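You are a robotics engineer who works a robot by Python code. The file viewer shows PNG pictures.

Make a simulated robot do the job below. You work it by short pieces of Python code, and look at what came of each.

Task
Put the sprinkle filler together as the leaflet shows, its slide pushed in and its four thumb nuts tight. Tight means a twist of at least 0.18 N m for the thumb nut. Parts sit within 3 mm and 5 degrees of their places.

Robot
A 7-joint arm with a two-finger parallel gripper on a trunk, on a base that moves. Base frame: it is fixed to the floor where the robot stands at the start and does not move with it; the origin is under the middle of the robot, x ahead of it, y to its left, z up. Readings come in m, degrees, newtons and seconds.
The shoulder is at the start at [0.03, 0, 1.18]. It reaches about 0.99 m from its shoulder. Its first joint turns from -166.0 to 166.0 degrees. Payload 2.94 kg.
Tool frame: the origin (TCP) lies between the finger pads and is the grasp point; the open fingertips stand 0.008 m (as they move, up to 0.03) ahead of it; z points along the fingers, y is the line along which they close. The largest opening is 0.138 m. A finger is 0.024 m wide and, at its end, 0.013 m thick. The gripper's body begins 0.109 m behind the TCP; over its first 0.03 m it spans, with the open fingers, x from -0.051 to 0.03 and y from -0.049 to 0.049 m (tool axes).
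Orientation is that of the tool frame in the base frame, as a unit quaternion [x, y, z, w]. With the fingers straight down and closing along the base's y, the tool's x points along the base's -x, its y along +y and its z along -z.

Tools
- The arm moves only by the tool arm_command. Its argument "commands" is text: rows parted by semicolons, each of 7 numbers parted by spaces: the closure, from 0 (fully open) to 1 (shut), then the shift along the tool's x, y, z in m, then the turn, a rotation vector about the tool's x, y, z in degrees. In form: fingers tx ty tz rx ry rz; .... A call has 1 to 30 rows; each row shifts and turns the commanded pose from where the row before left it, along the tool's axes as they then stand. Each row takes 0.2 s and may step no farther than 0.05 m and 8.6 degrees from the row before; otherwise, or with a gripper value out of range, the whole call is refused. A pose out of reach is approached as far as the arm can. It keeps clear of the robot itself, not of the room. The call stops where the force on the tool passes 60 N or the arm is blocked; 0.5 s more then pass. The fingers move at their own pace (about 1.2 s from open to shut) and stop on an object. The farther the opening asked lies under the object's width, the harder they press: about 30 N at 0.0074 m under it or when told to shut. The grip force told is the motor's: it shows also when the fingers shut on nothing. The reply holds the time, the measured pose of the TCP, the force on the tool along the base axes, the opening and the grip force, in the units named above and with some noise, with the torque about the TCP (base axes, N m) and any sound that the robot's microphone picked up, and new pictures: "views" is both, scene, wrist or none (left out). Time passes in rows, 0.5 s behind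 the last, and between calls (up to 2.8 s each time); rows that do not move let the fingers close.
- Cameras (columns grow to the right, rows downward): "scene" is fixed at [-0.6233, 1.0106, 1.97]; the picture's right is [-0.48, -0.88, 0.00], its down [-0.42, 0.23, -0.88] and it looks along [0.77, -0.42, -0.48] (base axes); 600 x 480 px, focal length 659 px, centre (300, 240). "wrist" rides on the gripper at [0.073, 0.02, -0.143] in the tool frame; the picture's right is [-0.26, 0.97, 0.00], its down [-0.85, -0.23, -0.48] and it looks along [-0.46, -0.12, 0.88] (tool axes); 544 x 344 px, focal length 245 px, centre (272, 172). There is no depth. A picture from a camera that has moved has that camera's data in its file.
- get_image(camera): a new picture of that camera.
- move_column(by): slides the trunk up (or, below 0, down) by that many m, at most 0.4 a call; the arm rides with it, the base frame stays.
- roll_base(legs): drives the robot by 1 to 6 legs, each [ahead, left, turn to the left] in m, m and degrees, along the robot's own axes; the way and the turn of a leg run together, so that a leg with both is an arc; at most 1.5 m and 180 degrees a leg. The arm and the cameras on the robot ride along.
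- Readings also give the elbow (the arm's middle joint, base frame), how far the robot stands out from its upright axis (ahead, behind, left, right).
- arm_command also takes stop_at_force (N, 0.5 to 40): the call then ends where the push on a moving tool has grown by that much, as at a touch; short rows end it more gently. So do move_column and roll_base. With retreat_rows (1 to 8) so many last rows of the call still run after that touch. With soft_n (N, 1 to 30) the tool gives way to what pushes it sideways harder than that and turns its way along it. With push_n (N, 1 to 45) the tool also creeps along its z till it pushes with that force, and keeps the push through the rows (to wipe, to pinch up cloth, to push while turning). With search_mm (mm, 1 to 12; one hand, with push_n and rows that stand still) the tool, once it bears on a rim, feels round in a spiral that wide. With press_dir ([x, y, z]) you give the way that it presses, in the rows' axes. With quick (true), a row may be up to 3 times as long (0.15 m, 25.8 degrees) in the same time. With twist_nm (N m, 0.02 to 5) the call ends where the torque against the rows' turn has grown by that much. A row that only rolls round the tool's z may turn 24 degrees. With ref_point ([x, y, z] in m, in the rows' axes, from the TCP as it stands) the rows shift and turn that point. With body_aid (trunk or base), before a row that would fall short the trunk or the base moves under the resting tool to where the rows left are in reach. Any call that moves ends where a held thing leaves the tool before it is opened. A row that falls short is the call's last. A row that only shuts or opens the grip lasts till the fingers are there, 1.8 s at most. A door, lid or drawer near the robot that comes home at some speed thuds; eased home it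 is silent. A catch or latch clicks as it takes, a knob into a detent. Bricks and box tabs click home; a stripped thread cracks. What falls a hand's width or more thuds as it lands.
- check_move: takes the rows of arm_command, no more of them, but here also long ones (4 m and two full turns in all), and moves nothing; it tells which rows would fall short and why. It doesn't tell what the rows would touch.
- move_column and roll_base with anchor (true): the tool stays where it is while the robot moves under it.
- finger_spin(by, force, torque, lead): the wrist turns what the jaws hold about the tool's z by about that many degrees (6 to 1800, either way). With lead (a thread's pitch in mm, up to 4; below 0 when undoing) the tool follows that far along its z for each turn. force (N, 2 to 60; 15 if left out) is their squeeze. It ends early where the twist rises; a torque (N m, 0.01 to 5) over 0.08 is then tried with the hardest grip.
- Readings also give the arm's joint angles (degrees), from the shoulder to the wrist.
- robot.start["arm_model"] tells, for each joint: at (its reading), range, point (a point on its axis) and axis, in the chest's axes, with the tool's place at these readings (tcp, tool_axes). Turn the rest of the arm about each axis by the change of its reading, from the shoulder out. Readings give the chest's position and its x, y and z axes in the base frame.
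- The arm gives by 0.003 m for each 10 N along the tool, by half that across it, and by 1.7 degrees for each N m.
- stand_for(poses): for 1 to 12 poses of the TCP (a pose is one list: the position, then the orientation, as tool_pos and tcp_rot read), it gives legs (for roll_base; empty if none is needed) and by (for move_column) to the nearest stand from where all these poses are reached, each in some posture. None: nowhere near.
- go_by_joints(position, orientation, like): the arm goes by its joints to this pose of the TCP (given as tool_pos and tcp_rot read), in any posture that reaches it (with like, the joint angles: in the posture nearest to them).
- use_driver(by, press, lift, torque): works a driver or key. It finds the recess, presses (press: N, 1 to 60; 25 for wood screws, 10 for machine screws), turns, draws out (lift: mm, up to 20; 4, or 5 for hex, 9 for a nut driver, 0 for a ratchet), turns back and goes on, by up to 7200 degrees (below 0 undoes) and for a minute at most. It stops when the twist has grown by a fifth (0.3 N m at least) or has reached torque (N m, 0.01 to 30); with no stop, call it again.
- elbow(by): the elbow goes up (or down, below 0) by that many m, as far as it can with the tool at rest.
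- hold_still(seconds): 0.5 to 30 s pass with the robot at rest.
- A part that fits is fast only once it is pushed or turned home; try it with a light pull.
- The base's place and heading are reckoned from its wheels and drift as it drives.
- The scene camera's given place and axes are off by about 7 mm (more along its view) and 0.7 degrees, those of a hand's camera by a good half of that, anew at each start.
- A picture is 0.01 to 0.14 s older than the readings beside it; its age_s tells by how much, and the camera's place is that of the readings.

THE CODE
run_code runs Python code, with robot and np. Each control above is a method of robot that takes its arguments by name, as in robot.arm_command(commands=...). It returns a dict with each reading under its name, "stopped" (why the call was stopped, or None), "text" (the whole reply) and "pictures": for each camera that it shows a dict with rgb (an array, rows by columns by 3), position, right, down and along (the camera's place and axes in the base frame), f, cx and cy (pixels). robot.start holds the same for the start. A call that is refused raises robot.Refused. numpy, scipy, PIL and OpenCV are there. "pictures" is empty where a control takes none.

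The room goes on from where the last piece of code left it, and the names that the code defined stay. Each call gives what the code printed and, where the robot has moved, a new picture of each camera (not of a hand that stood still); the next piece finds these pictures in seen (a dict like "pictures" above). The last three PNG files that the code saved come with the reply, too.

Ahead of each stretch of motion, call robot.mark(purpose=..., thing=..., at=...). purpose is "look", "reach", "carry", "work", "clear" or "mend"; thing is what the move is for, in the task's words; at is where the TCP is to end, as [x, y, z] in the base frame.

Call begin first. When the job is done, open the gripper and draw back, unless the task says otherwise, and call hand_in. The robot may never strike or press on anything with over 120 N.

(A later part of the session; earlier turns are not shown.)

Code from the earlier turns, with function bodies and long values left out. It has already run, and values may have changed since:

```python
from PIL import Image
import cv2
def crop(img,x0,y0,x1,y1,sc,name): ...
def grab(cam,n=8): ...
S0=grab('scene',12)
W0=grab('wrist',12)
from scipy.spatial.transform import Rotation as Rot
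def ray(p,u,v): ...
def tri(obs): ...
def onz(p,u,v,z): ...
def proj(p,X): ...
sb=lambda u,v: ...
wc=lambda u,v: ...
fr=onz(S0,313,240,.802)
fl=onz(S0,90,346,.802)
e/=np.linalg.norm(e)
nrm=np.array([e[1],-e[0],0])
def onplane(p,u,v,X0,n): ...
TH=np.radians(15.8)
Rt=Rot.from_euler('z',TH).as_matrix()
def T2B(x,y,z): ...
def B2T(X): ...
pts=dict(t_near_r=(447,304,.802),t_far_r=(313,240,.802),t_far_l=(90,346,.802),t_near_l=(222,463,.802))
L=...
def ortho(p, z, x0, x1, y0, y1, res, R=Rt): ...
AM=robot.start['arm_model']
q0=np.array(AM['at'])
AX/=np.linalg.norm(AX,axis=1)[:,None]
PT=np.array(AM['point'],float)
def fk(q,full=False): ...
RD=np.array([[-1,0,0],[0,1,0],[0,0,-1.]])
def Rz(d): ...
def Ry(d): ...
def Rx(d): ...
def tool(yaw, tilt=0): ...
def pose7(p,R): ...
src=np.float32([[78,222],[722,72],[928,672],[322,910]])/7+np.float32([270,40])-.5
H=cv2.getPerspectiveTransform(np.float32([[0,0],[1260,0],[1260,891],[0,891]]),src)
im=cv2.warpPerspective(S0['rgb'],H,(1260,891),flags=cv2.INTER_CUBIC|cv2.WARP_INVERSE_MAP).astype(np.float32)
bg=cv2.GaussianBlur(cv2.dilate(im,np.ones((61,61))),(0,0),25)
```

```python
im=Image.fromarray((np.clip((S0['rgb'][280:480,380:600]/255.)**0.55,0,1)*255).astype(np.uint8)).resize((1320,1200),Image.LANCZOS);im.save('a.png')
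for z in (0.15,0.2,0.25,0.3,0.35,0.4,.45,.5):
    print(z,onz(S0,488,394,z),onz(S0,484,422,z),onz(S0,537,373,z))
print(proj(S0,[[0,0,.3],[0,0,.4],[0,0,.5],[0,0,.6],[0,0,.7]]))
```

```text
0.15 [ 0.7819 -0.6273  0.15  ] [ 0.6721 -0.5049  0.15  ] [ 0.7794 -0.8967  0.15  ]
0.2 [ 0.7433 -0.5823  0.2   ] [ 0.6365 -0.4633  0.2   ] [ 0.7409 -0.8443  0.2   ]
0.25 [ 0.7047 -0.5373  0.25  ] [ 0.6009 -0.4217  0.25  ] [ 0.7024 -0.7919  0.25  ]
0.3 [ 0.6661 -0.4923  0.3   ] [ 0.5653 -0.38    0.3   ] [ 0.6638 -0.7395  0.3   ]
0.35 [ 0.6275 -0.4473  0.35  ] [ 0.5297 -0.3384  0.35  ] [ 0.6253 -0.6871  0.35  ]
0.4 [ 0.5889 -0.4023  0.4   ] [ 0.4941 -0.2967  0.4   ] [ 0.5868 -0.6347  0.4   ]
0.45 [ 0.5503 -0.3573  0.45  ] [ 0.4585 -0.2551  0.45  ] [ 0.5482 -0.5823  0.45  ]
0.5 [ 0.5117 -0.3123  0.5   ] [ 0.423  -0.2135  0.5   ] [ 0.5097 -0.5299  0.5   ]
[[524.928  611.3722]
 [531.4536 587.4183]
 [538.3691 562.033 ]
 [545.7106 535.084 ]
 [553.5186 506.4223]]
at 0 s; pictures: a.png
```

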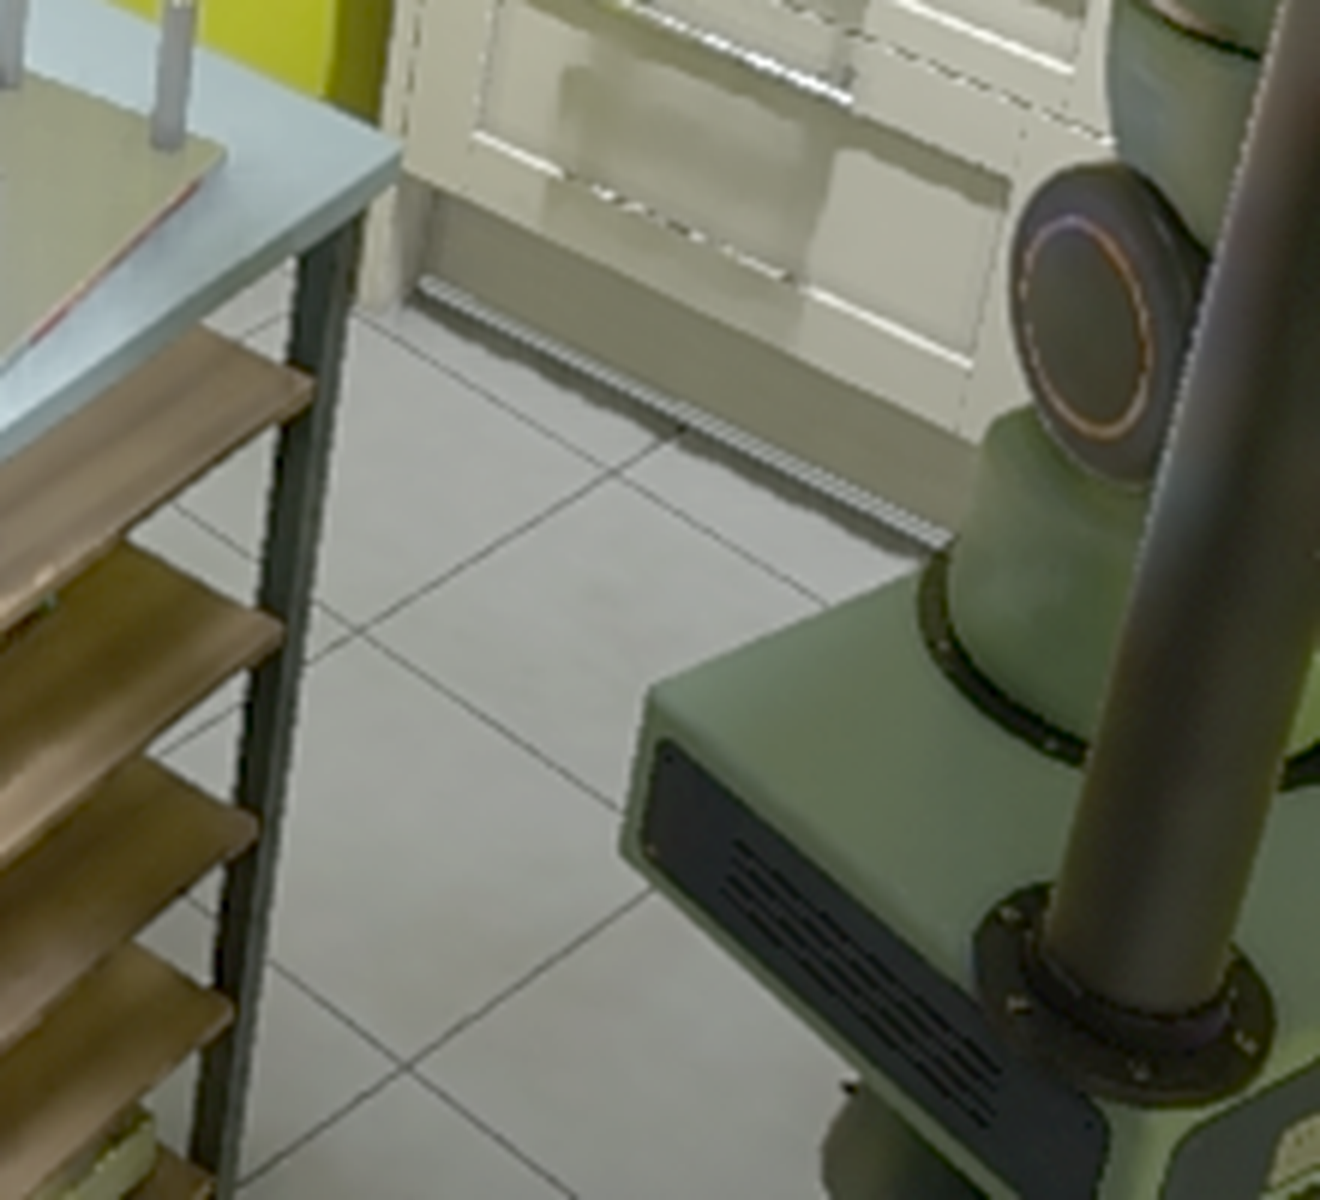

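```python
from scipy.spatial.transform import Slerp
from scipy.interpolate import CubicSpline
import pickle
ST=dict(last=robot.start,grip=0.0)
def upd(r,show=True):
    ST['last']=r
    if show:
        print('t',r.get('clock'),'pos',np.array(r['tool_pos']),'T',B2T(r['tool_pos']),'F',r.get('ft_force'),'M',r.get('wrist_torque'),'open',r.get('opening'),'gf',r.get('gripper_force'),'| stopped:',r['stopped'])
        known=('clock','tool_pos','tcp_rot','ft_force','wrist_torque','opening','gripper_force','trunk','stands','chest')
        print('   ',' | '.join(l for l in r['text'].split('\n') if not l.startswith(known)))
    return r
def cur():
    r=ST['last'];return np.array(r['tool_pos'],float),Rot.from_quat(r['tcp_rot']).as_matrix()
def clos(w): return float(np.clip(1-w/0.138,0,1))
def plan(wps,vmax=0.035,wmax=7.0,grip=None,start=None,ease=True,rnd=0.04):
    """wps: list of (p,R[,closure]); corners rounded; returns list of (p,R,closure)"""
    p0,R0=start if start is not None else cur()
    g0=ST['grip'] if grip is None else grip
    Ps=[p0];Rs=[R0];Gs=[g0]
    for w in wps:
        Ps.append(np.array(w[0],float));Rs.append(Rs[-1] if len(w)<2 or w[1] is None else w[1]);Gs.append(w[2] if len(w)>2 else Gs[-1])
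    Ps=np.array(Ps);RR=Rot.from_matrix(np.array(Rs))
    d=np.linalg.norm(np.diff(Ps,axis=0),axis=1);a=np.degrees((RR[:-1].inv()*RR[1:]).magnitude())
    c=np.maximum(np.maximum(d/vmax,a/wmax),1e-3);s=np.r_[0,np.cumsum(c)]
    sl=Slerp(s,RR)
    def pos(t):
        p=np.array([np.interp(t,s,Ps[:,k]) for k in range(3)])
        for i in range(1,len(s)-1):
            h=min(rnd/vmax,c[i-1]/2,c[i]/2)
            if abs(t-s[i])<h:
                A=np.array([np.interp(s[i]-h,s,Ps[:,k]) for k in range(3)]);B=np.array([np.interp(s[i]+h,s,Ps[:,k]) for k in range(3)])
                u=(t-s[i]+h)/(2*h);p=(1-u)**2*A+2*u*(1-u)*Ps[i]+u*u*B
        return p
    L=s[-1]
    if ease:
        n=int(np.ceil(L))+2
        while True:
            v=np.minimum(1,np.minimum(np.arange(1,n+1),np.arange(n,0,-1))/2.5)
            if v.sum()>=L: break
            n+=1
    else:
        n=max(1,int(np.ceil(L-1e-6)));v=np.ones(n)
    ts=np.minimum(np.cumsum(v)/v.sum()*L,L)
    return [(pos(t),sl(t).as_matrix(),float(np.interp(t,s,Gs))) for t in ts],(p0,R0)
def rows_of(path,start):
    p,R=start;out=[]
    for q,Q,g in path:
        dt=R.T@(q-p);rv=Rot.from_matrix(R.T@Q).as_rotvec(degrees=True)
        out.append('%.4f %.5f %.5f %.5f %.3f %.3f %.3f'%(g,*dt,*rv));p,R=q,Q
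    return out
def chk(wps,**k):
    path,st=plan(wps,**k);rows=rows_of(path,st)
    if len(rows)>30:
        idx=np.unique(np.round(np.linspace(0,len(path)-1,30)).astype(int));rows=rows_of([path[i] for i in idx],st)
    r=robot.check_move(commands=';'.join(rows));print(len(path),'rows:',r['text']);return r
def go(wps,vmax=0.035,wmax=7.0,grip=None,start=None,ease=True,rnd=0.04,tail=0,show=True,**kw):
    path,st=plan(wps,vmax,wmax,grip,start,ease,rnd)
    path=path+[path[-1]]*tail
    rows=rows_of(path,st)
    for i in range(0,len(rows),30):
        r=robot.arm_command(commands=';'.join(rows[i:i+30]),**kw)
        ST['grip']=path[min(i+29,len(path)-1)][2]
        upd(r,show)
        if r['stopped']: break
    ST['cmd']=(path[-1][0],path[-1][1]) if not r['stopped'] else None
    return r
CAMP=np.array([0.073,0.02,-0.143])
p_,R_=cur();CAMR=R_.T@np.array([W0['right'],W0['down'],W0['along']]).T;CAMP=R_.T@(W0['position']-p_);print(CAMP,CAMR)
def base_pose():
    r=ST['last'];ax=np.array(r['chest axes']);return np.array(r['chest position']),np.degrees(np.arctan2(ax[0][1],ax[0][0]))
def leg_to(p0,h0,p1,h1):
    # constant-twist leg from (p0,h0) to (p1,h1)
    d=Rz(-h0)[:2,:2]@(np.array(p1[:2])-np.array(p0[:2]));th=np.radians(h1-h0)
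    if abs(th)>1e-4:
        V=np.array([[np.sin(th),-(1-np.cos(th))],[1-np.cos(th),np.sin(th)]])/th;d=np.linalg.solve(V,d)
    return [round(float(d[0]),4),round(float(d[1]),4),round(float(h1-h0),2)]
VIEWS=[]
def snap(name,n=4):
    p=grab('wrist',n);pp,RR=cur();p['tp']=pp;p['tR']=RR;p['name']=name;p['open']=ST['last']['opening'];p['chest']=base_pose();VIEWS.append(p);return p
W0['tp'],W0['tR']=cur();W0['name']='W0';VIEWS.append(W0)
def cam_to_tool(c,target,down_hint):
    a=np.array(target)-c;a/=np.linalg.norm(a);dn=np.array(down_hint,float);dn-=a*(dn@a);dn/=np.linalg.norm(dn)
    Rc=np.array([np.cross(dn,a),dn,a]).T;R=Rc@CAMR.T;return c-R@CAMP,R
pL,RL=cam_to_tool(T2B(.745,-.33,1.44),T2B(1.03,-.38,1.365),[0,0,1])
print(pL,B2T(pL),RL,B2T(pL-0.272*RL[:,2]))
print(robot.stand_for(poses=[pose7(pL,RL)])['text'])
print(leg_to([0,0],0,T2B(.22,-.08,0),15.8))
```

```text
[ 0.0727  0.019  -0.1425] [[-0.2618 -0.8476 -0.4615]
 [ 0.9651 -0.2304 -0.1244]
 [-0.0007 -0.4779  0.8784]]
[ 0.9612 -0.0983  1.3976] [ 0.8981 -0.3563  1.3976] [[-0.6293 -0.2757  0.7266]
 [-0.3276  0.9419  0.0737]
 [-0.7047 -0.1918 -0.683 ]] [ 0.7025 -0.3217  1.5833]
legs: [[0.375, -0.3, 0.0]]
by: 0.0
[0.2296, -0.0492, 15.8]
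at 0 s; pictures: scene, wrist
```

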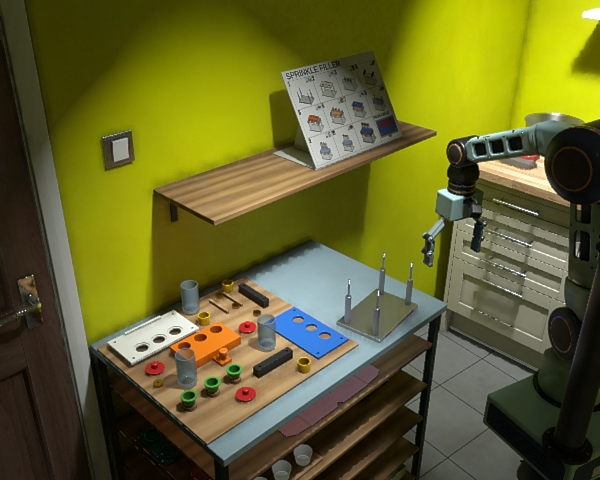

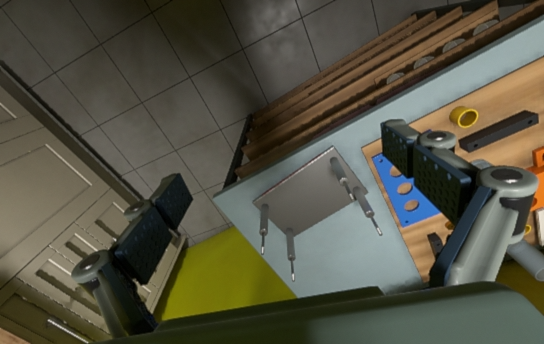

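```python
def rel(pb,hb,p,R):
    # the pose as it would stand relative to the present base, if the base stood at pb,hb
    c,h=base_pose();M=Rz(h-hb);q=M@(np.array(p)-np.array([pb[0],pb[1],0]))+np.array([c[0],c[1],0]);return q,M@R
for yb in (-.08,-.2):
    q,Q=rel(T2B(.23,yb,0),15.8,pL,RL);print(q);chk([(q,Q)])
for x in (.65,.68,.7,.72,.74):
    print(x);chk([([x,0,.82],tool(0))])
```

```text
[ 0.6684 -0.2759  1.3976]
15 rows: every row is in reach
[ 0.6684 -0.1559  1.3976]
13 rows: every row is in reach
0.65
14 rows: every row is in reach
0.68
14 rows: every row is in reach
0.7
15 rows: every row is in reach
0.72
15 rows: every row is in reach
0.74
15 rows: every row is in reach
at 0 s; pictures: scene, wrist
```

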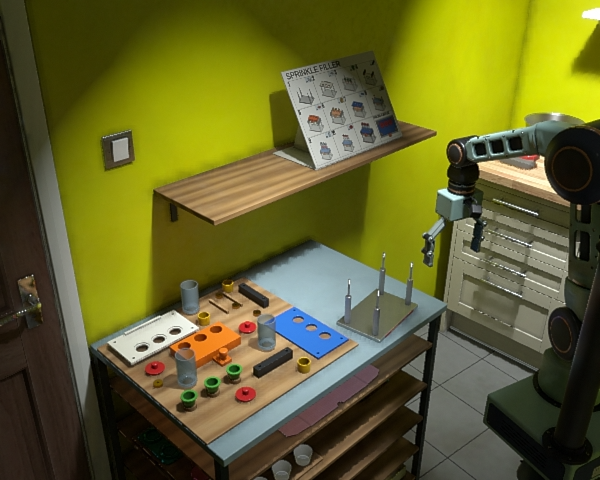

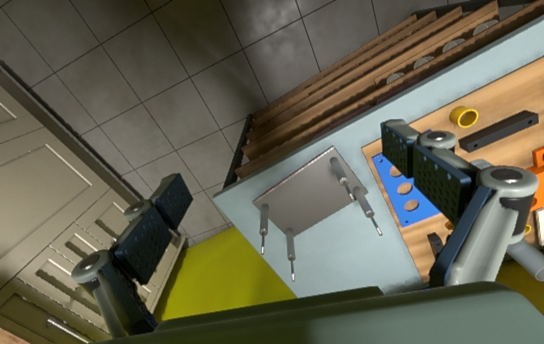

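```python
robot.mark(purpose='look',thing='leaflet',at=[float(v) for v in pL])
r=upd(robot.roll_base(legs=[leg_to([0,0],0,T2B(.23,-.10,0),15.8)]))
print(r['text'])
V1=snap('V1')
crop(V1['rgb'],0,0,544,344,3,'a.png')
```

```text
t 1.7 pos [0.6772 0.0743 1.1454] T [ 0.6718 -0.1129  1.1454] F [0.7, 0.6, 0.7] M [-0.02, 0.16, -0.02] open 0.1382 gf 0.1 | stopped: None
    joint angles: [16.9, 6.6, 16.5, 108.5, -2.1, 65.3, 0.3] | elbow: [0.358, -0.0167, 1.5335] | robot x, y, heading: [0.2537, -0.0362, 16.1]
clock: 1.7
tool_pos: [0.6772, 0.0743, 1.1454]
tcp_rot: [-0.139, 0.99, -0.001, -0.002]
ft_force: [0.7, 0.6, 0.7]
wrist_torque: [-0.02, 0.16, -0.02]
opening: 0.1382
gripper_force: 0.1
joint angles: [16.9, 6.6, 16.5, 108.5, -2.1, 65.3, 0.3]
elbow: [0.358, -0.0167, 1.5335]
trunk travel left (down, up): [-0.4, 0.054]
robot x, y, heading: [0.2537, -0.0362, 16.1]
stands out: [0.488, 0.283, 0.283, 0.283]
chest position: [0.2568, -0.0341, 1.1797]
chest axes: [[0.9611, 0.2761, -0.002], [-0.2761, 0.9611, 0.0005], [0.0021, 0.0001, 1.0]]
at 2 s; pictures: scene, wrist, a.png
```

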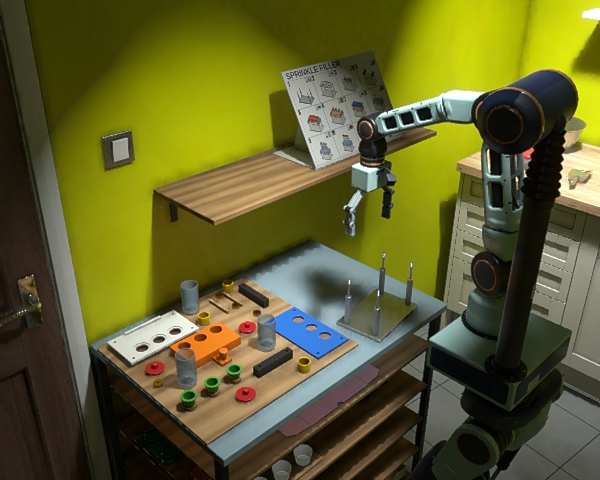

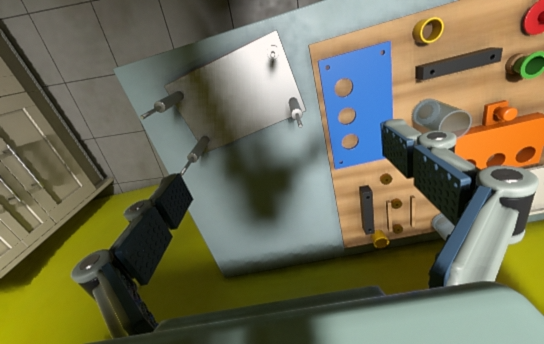

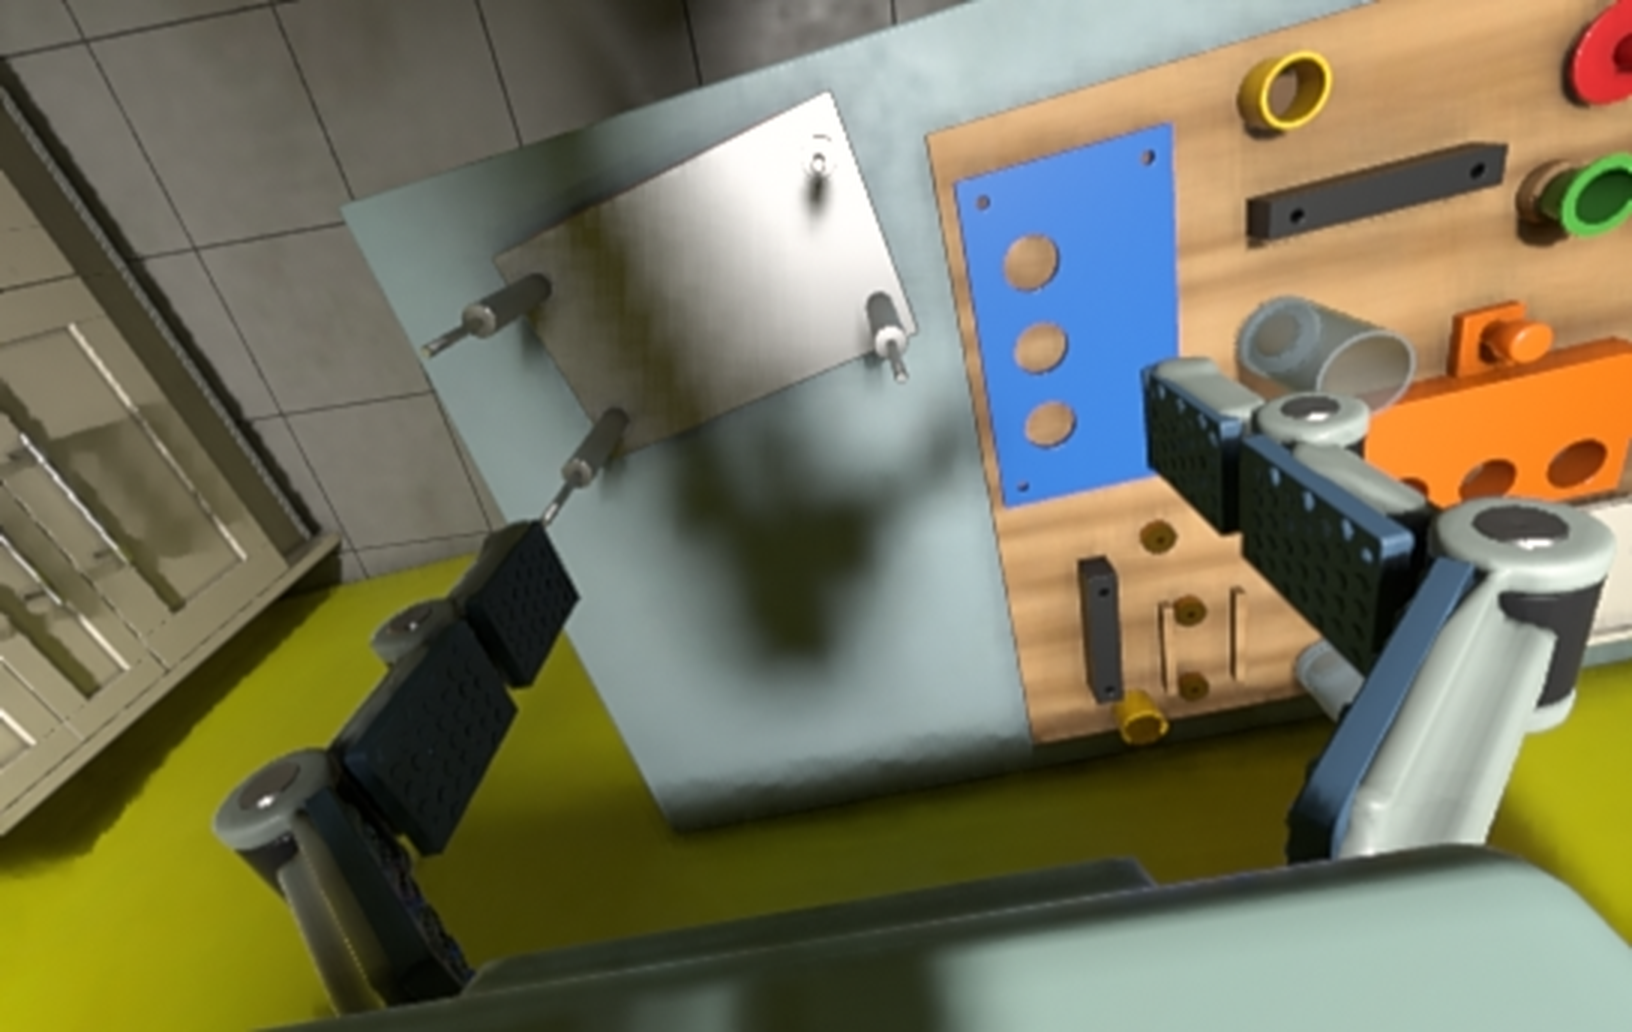

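```python
p,R=cur()
Rm=Slerp([0,1],Rot.from_matrix([R,RL]))(0.6).as_matrix()
w=[(T2B(.76,-.25,1.33),Rm),(pL,RL)]
chk(w)
robot.mark(purpose='look',thing='leaflet',at=[float(v) for v in pL])
go(w,rnd=0.1)
VL=snap('VL',10)
crop(VL['rgb'],0,0,544,344,3,'a.png')
```

```text
15 rows: every row is in reach
t 5.2 pos [ 0.96   -0.0984  1.3974] T [ 0.8969 -0.3561  1.3974] F [0.7, 0.2, -0.5] M [-0.03, 0.03, -0.04] open 0.1382 gf 0.1 | stopped: None
    joint angles: [30.7, 18.1, 5.7, 65.5, 12.3, 51.5, -34.6] | elbow: [0.4244, -0.0602, 1.511] | joints allow a turn about the tool's z of: [220.0, -170.0] | robot x, y, heading: [0.2536, -0.0362, 16.1]
at 5 s; pictures: scene, wrist, a.png
```

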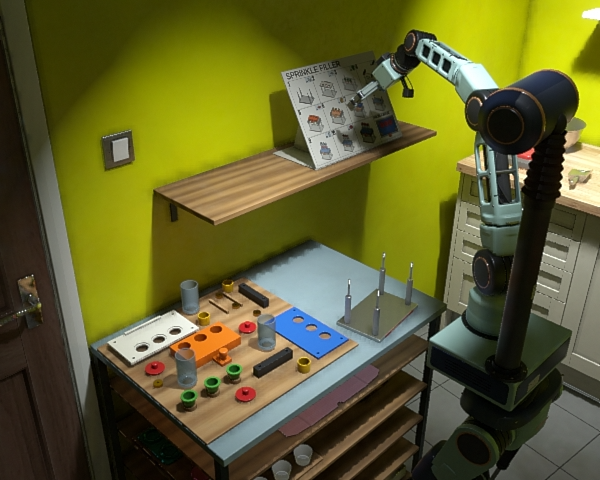

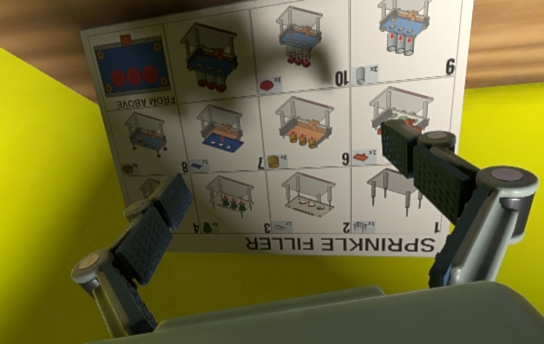

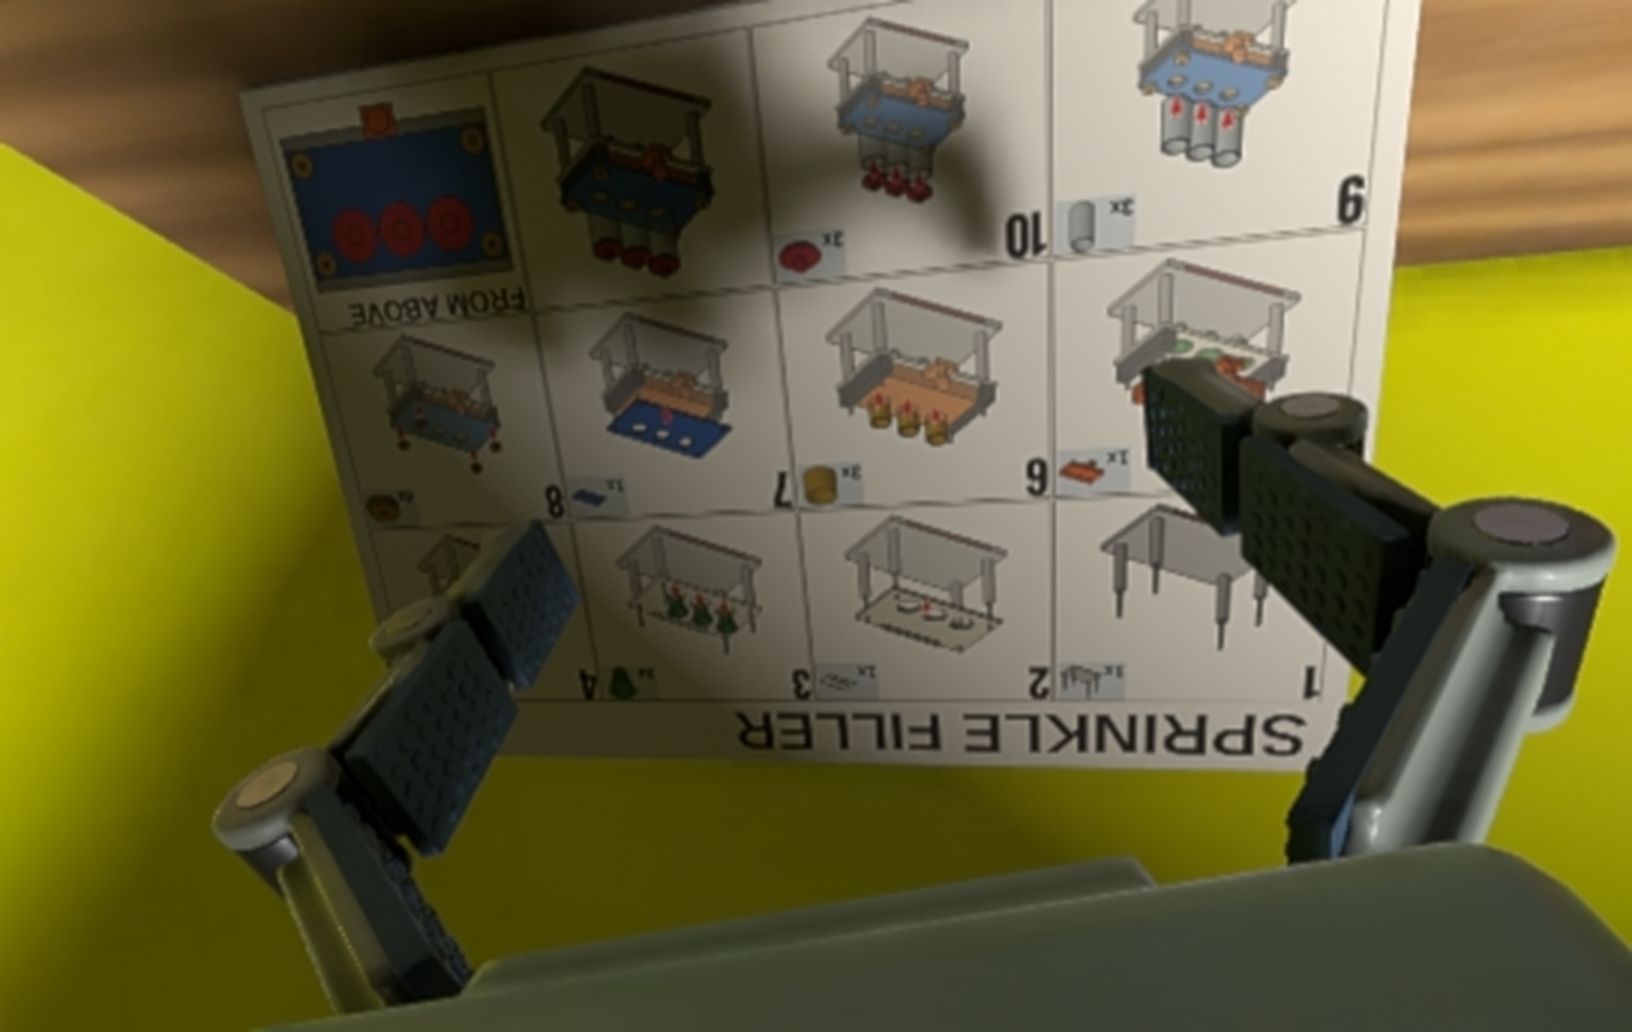

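```python
def grabf(cam,n):
    return np.mean([robot.get_image(camera=cam)['pictures'][cam]['rgb'].astype(np.float32) for i in range(n)],0)
LF=grabf('wrist',30)
src=np.float32([[1345,770],[415,752],[243,92],[1425,-90]])/3-.5
H=cv2.getPerspectiveTransform(np.float32([[0,0],[2100,0],[2100,1485],[0,1485]]),src)
bg=cv2.GaussianBlur(cv2.morphologyEx(LF,cv2.MORPH_CLOSE,cv2.getStructuringElement(cv2.MORPH_ELLIPSE,(45,45))),(0,0),4)
N=np.clip(LF/bg*235,0,255)
N=np.clip(N+0.8*(N-cv2.GaussianBlur(N,(0,0),1.0)),0,255)
im=np.clip(cv2.warpPerspective(N,H,(2100,1485),flags=cv2.INTER_LANCZOS4|cv2.WARP_INVERSE_MAP),0,255).astype(np.uint8)
Image.fromarray(im[130:1040,0:1580]).save('a.png');Image.fromarray(im[580:1485,1030:2100]).resize((1605,1357)).save('b.png');Image.fromarray(im[1000:1485,0:1060]).resize((1590,727)).save('c.png')
```

```text
at 5 s; pictures: a.png, b.png, c.png
```

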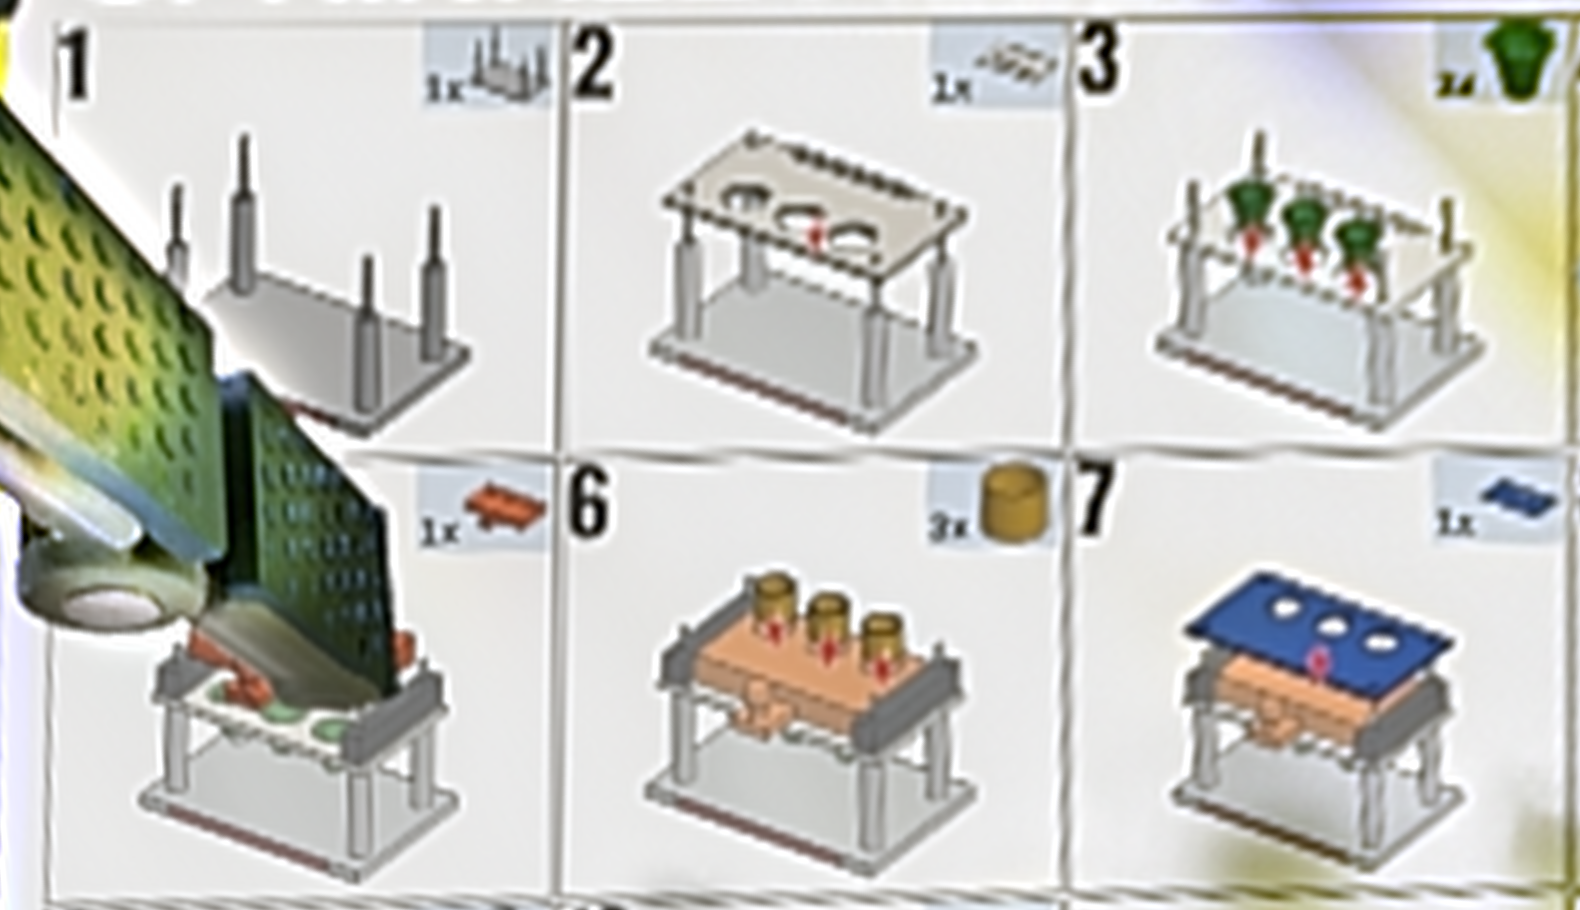

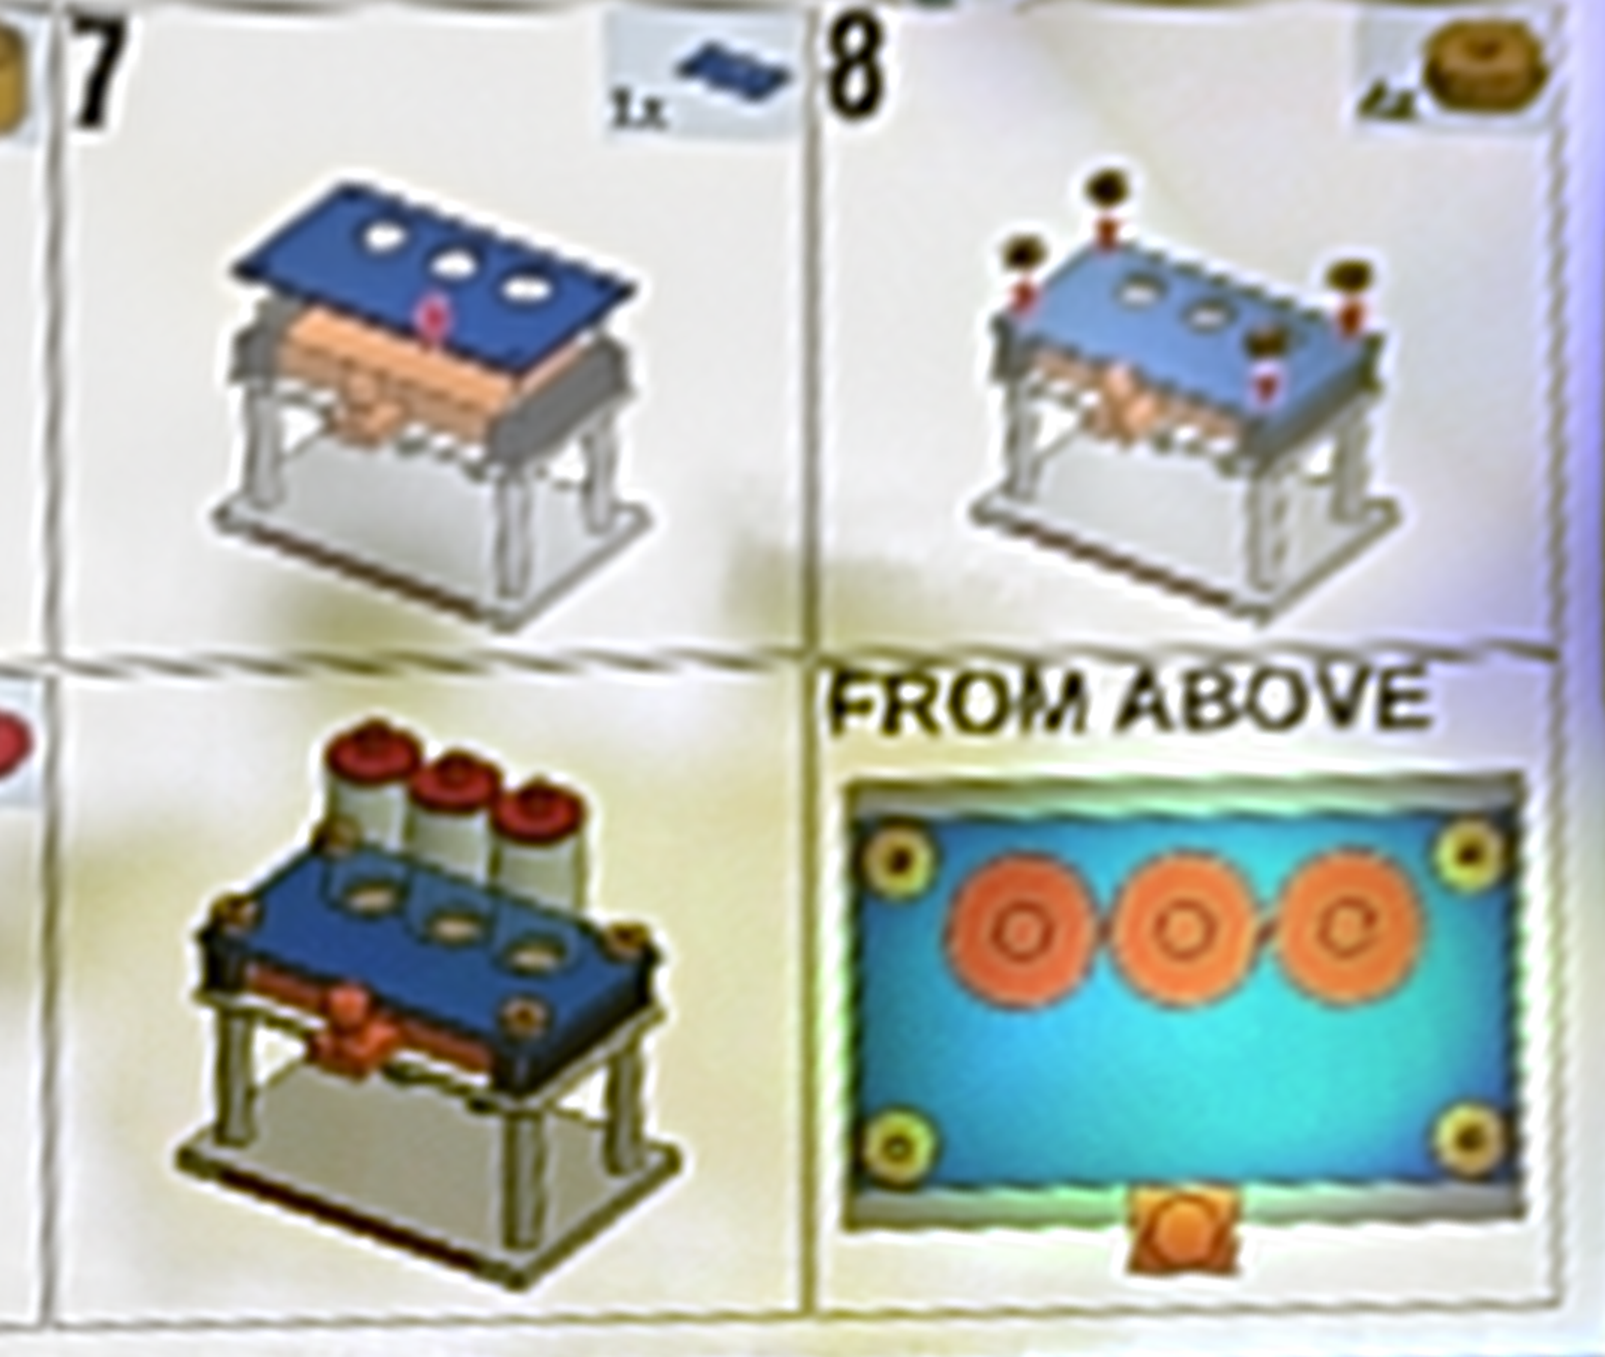

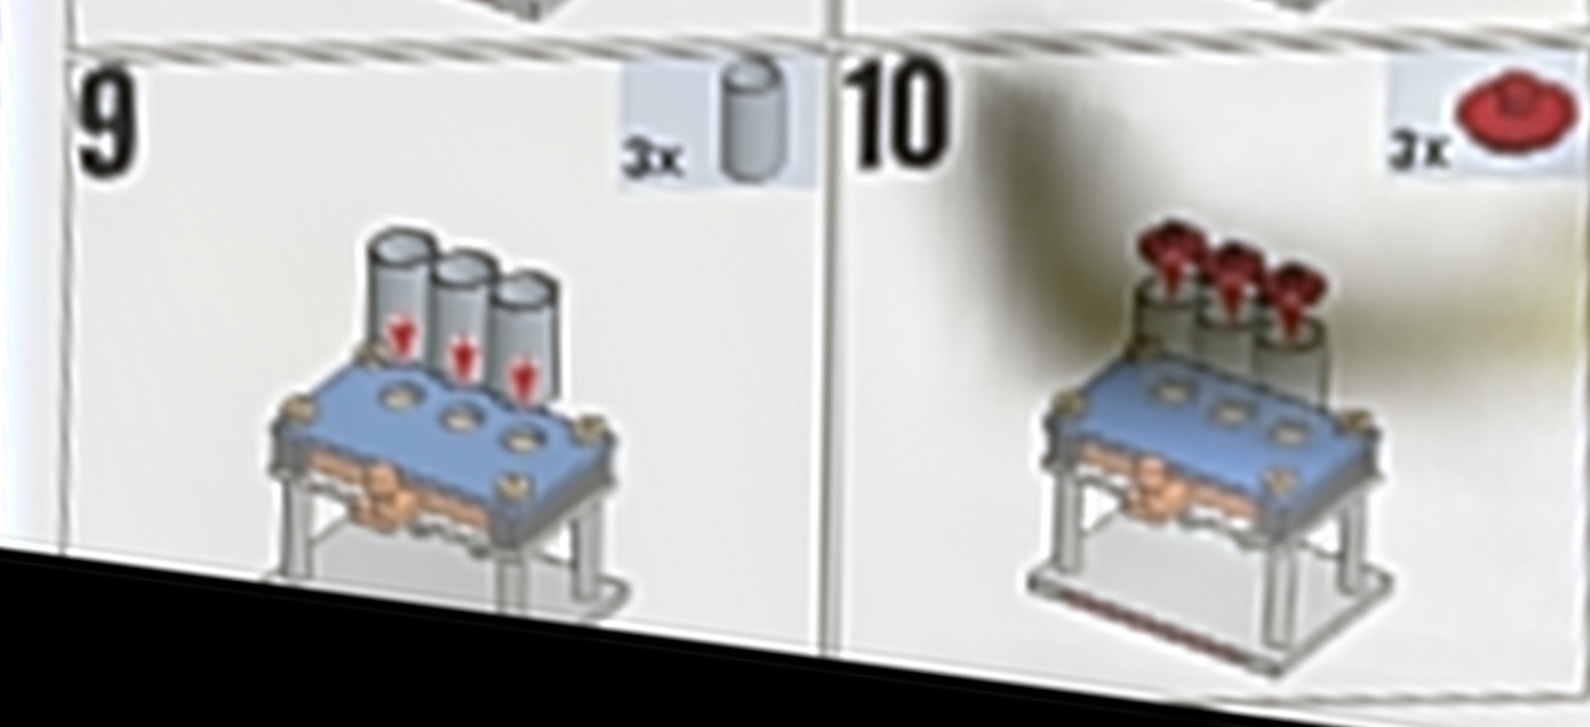

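```python
TC=dict(position=CAMP,right=CAMR[:,0],down=CAMR[:,1],along=CAMR[:,2],f=245.,cx=272.,cy=172.)
My=np.diag([1,-1,1.]);TCm={k:(My@v if isinstance(v,np.ndarray) else v) for k,v in TC.items()}
for n,a,b in [('distal knuckle',(1305,408),(408,625)),('prox knuckle',(1520,525),(268,790)),('tip far corner',(1148,465),(580,597)),('tip near',(1143,370),(540,520)),('pad1 back far',(1222,532),(528,686)),('pad2 front far',(1243,558),(517,708)),('pad2 back far',(1370,672),(440,853))]:
    print(n,*tri([(TC,a[0]/3,a[1]/3),(TCm,b[0]/3,b[1]/3)]))
for n,a,b in [('leaf br',(402.5,136),(243/3,92/3)),('leaf tl',(281.2,71.7),(1345/3,770/3))]:
    X,e=tri([(S0,*a),(VL,*b)]);print(n,X,B2T(X),e)
for n,a,b in [('table far r',(313,240),(672/3,830/3))]:
    X,e=tri([(S0,*a),(V1,*b)]);print(n,X,B2T(X),e)
for z in (1.19,1.2,1.21): print(z,B2T(onz(S0,154,189,z)),B2T(onz(S0,215,221,z)),B2T(onz(VL,1632/3,248/3,z)),B2T(onz(VL,1400/3,268/3,z)))
print('switch',B2T(onplane(S0,119,151,T2B(1.16,0,0),Rt[:,0])),'handle',B2T(onplane(S0,25,312,T2B(1.10,0,0),Rt[:,0])),B2T(onplane(S0,25,312,T2B(1.16,0,0),Rt[:,0])))
crop(V1['rgb'],330,150,470,270,10,'a.png');crop(S0['rgb'],95,270,265,400,8,'b.png')
```

```text
distal knuckle [-0.0022  0.0993 -0.0045] [0.0005, 0.0005]
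prox knuckle [-0.004   0.1035 -0.0501] [0.0001, 0.0001]
tip far corner [-0.0372  0.0882  0.05  ] [0.0001, 0.0001]
tip near [-0.0085  0.0886  0.0506] [0.0001, 0.0001]
pad1 back far [-0.0337  0.0877  0.005 ] [0.0002, 0.0002]
pad2 front far [-0.0347  0.088  -0.0032] [0.0008, 0.0008]
pad2 back far [-0.0353  0.0903 -0.0427] [0.0002, 0.0002]
leaf br [ 1.0675 -0.3184  1.2022] [ 0.9405 -0.597   1.2022] [0.0003, 0.0003]
leaf tl [1.0928 0.1272 1.4674] [ 1.0861 -0.1752  1.4674] [0.0025, 0.0025]
table far r [ 1.2183 -0.0603  0.7966] [ 1.1559 -0.3897  0.7966] [0.0002, 0.0002]
1.19 [1.1893 0.2305 1.19  ] [0.9092 0.2311 1.19  ] [1.18   0.0603 1.19  ] [ 1.1788 -0.057   1.19  ]
1.2 [1.1699 0.2422 1.2   ] [0.8933 0.2428 1.2   ] [1.1627 0.0449 1.2   ] [ 1.1615 -0.0678  1.2   ]
1.21 [1.1504 0.2539 1.21  ] [0.8775 0.2545 1.21  ] [1.1453 0.0295 1.21  ] [ 1.1442 -0.0786  1.21  ]
switch [1.16   0.3386 1.3427] handle [1.1    0.6843 1.0325] [1.16   0.665  0.9931]
at 5 s; pictures: a.png, b.png
```

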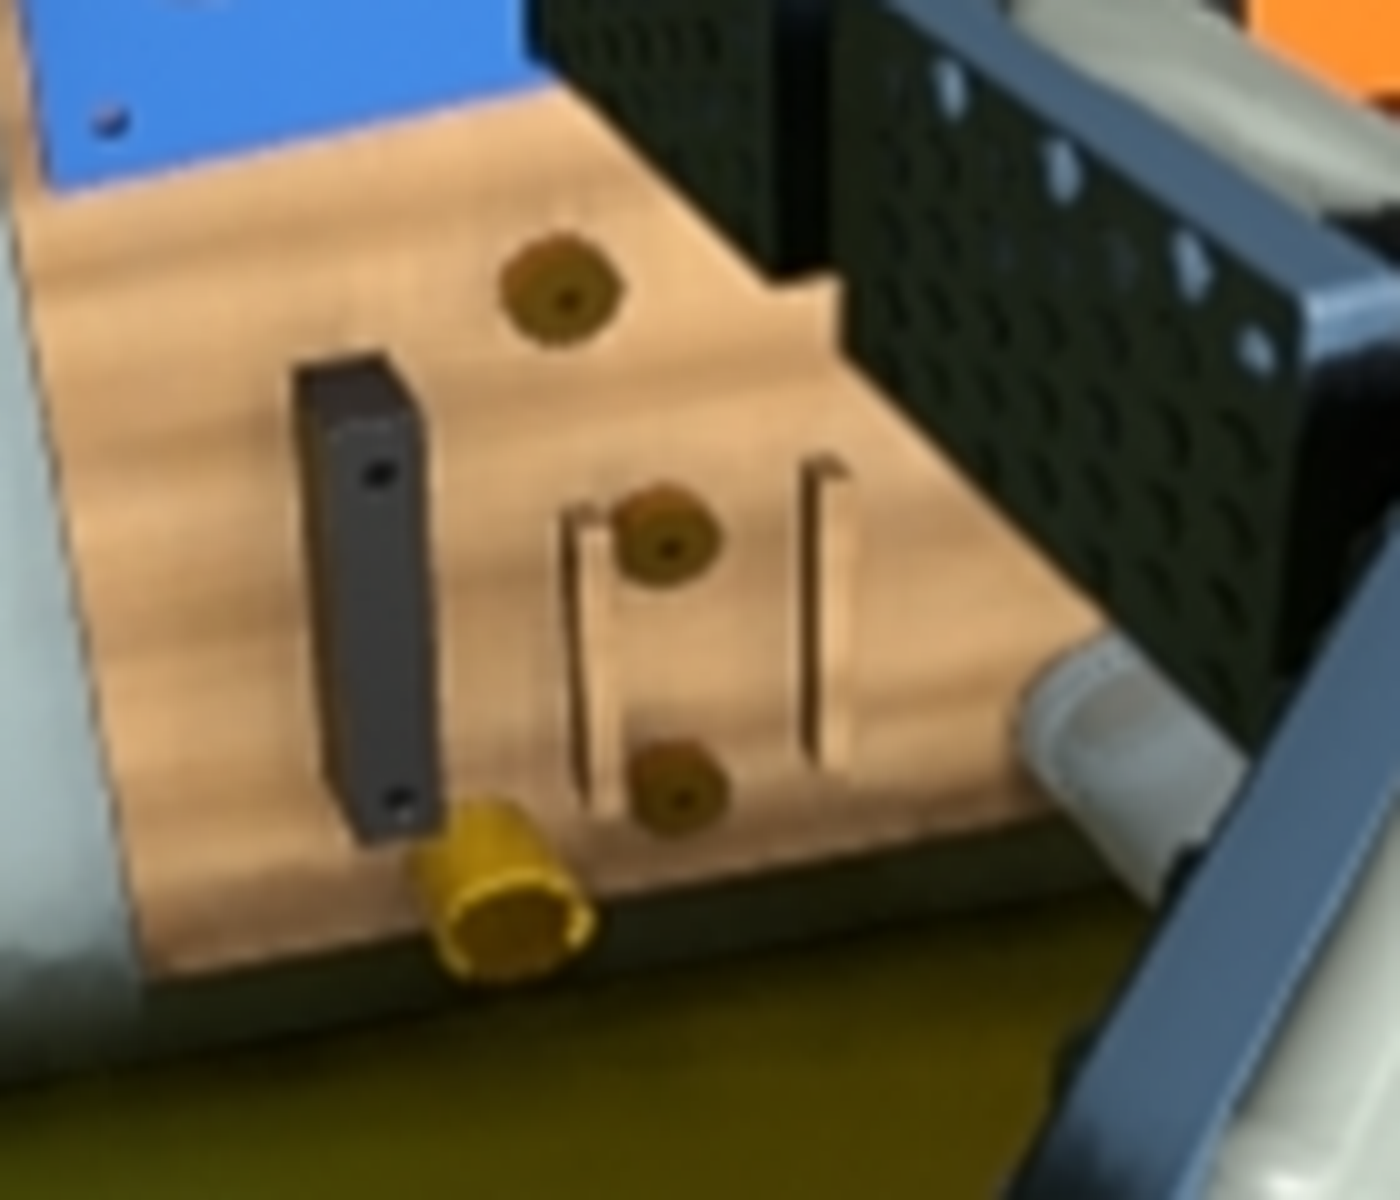

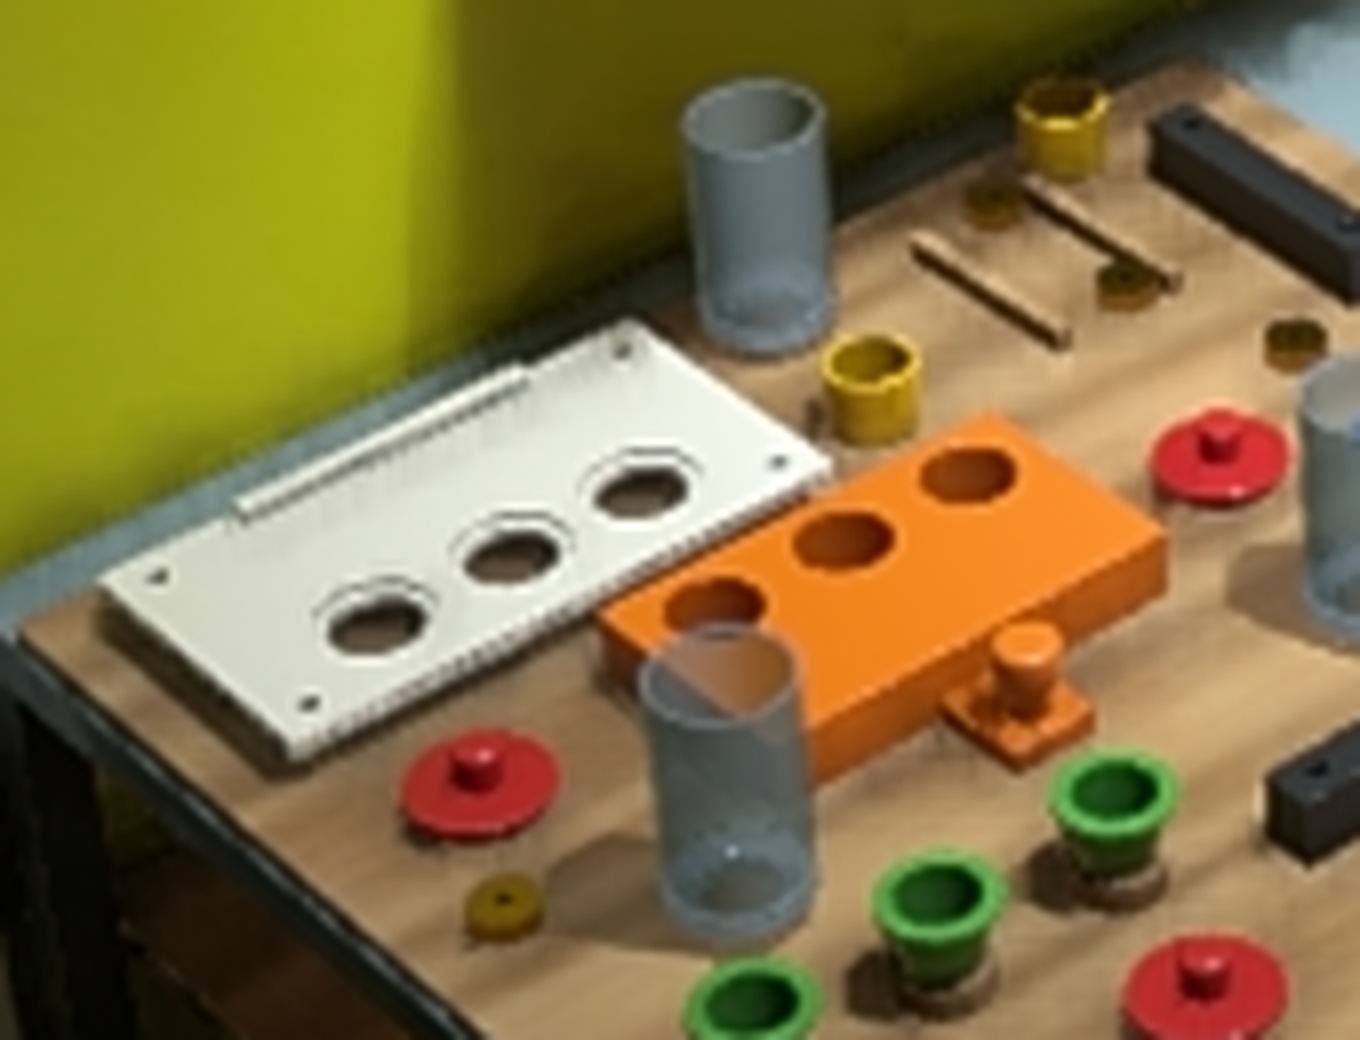

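```python
p,R=cur();R1=tool(16)
Rm=Slerp([0,1],Rot.from_matrix([R,R1]))(0.45).as_matrix()
w=[(T2B(.745,-.24,1.30),Rm),(T2B(.69,-.11,1.05),R1)]
chk(w)
robot.mark(purpose='reach',thing='white plate',at=[float(v) for v in T2B(.81,.39,1.05)])
go(w,rnd=0.1)
V2=snap('V2');crop(V2['rgb'],0,0,544,344,3,'a.png')
c,h=base_pose()
upd(robot.roll_base(legs=[leg_to(c,h,T2B(.24,.22,0),15.8)]))
V3=snap('V3');crop(V3['rgb'],0,0,544,344,3,'b.png')
```

```text
17 rows: every row is in reach
t 9.0 pos [0.6941 0.0821 1.0505] T [ 0.6902 -0.11    1.0505] F [0.6, 0.6, 0.4] M [0.02, 0.02, 0.01] open 0.1382 gf 0.1 | stopped: None
    joint angles: [15.0, 16.4, 15.8, 113.2, -5.7, 51.1, 3.6] | elbow: [0.4169, -0.0175, 1.5154] | joints allow a turn about the tool's z of: [180.0, -220.0] | robot x, y, heading: [0.2536, -0.0362, 16.1]
t 12.4 pos [0.607  0.3919 1.0511] T [0.6908 0.2118 1.0511] F [0.0, -0.3, 0.9] M [0.03, -0.01, -0.01] open 0.1382 gf 0.0 | stopped: None
    joint angles: [15.0, 16.4, 15.8, 113.2, -5.6, 51.1, 3.5] | elbow: [0.3316, 0.2976, 1.5159] | robot x, y, heading: [0.1669, 0.2754, 16.0]
at 12 s; pictures: scene, wrist, a.png, b.png
```

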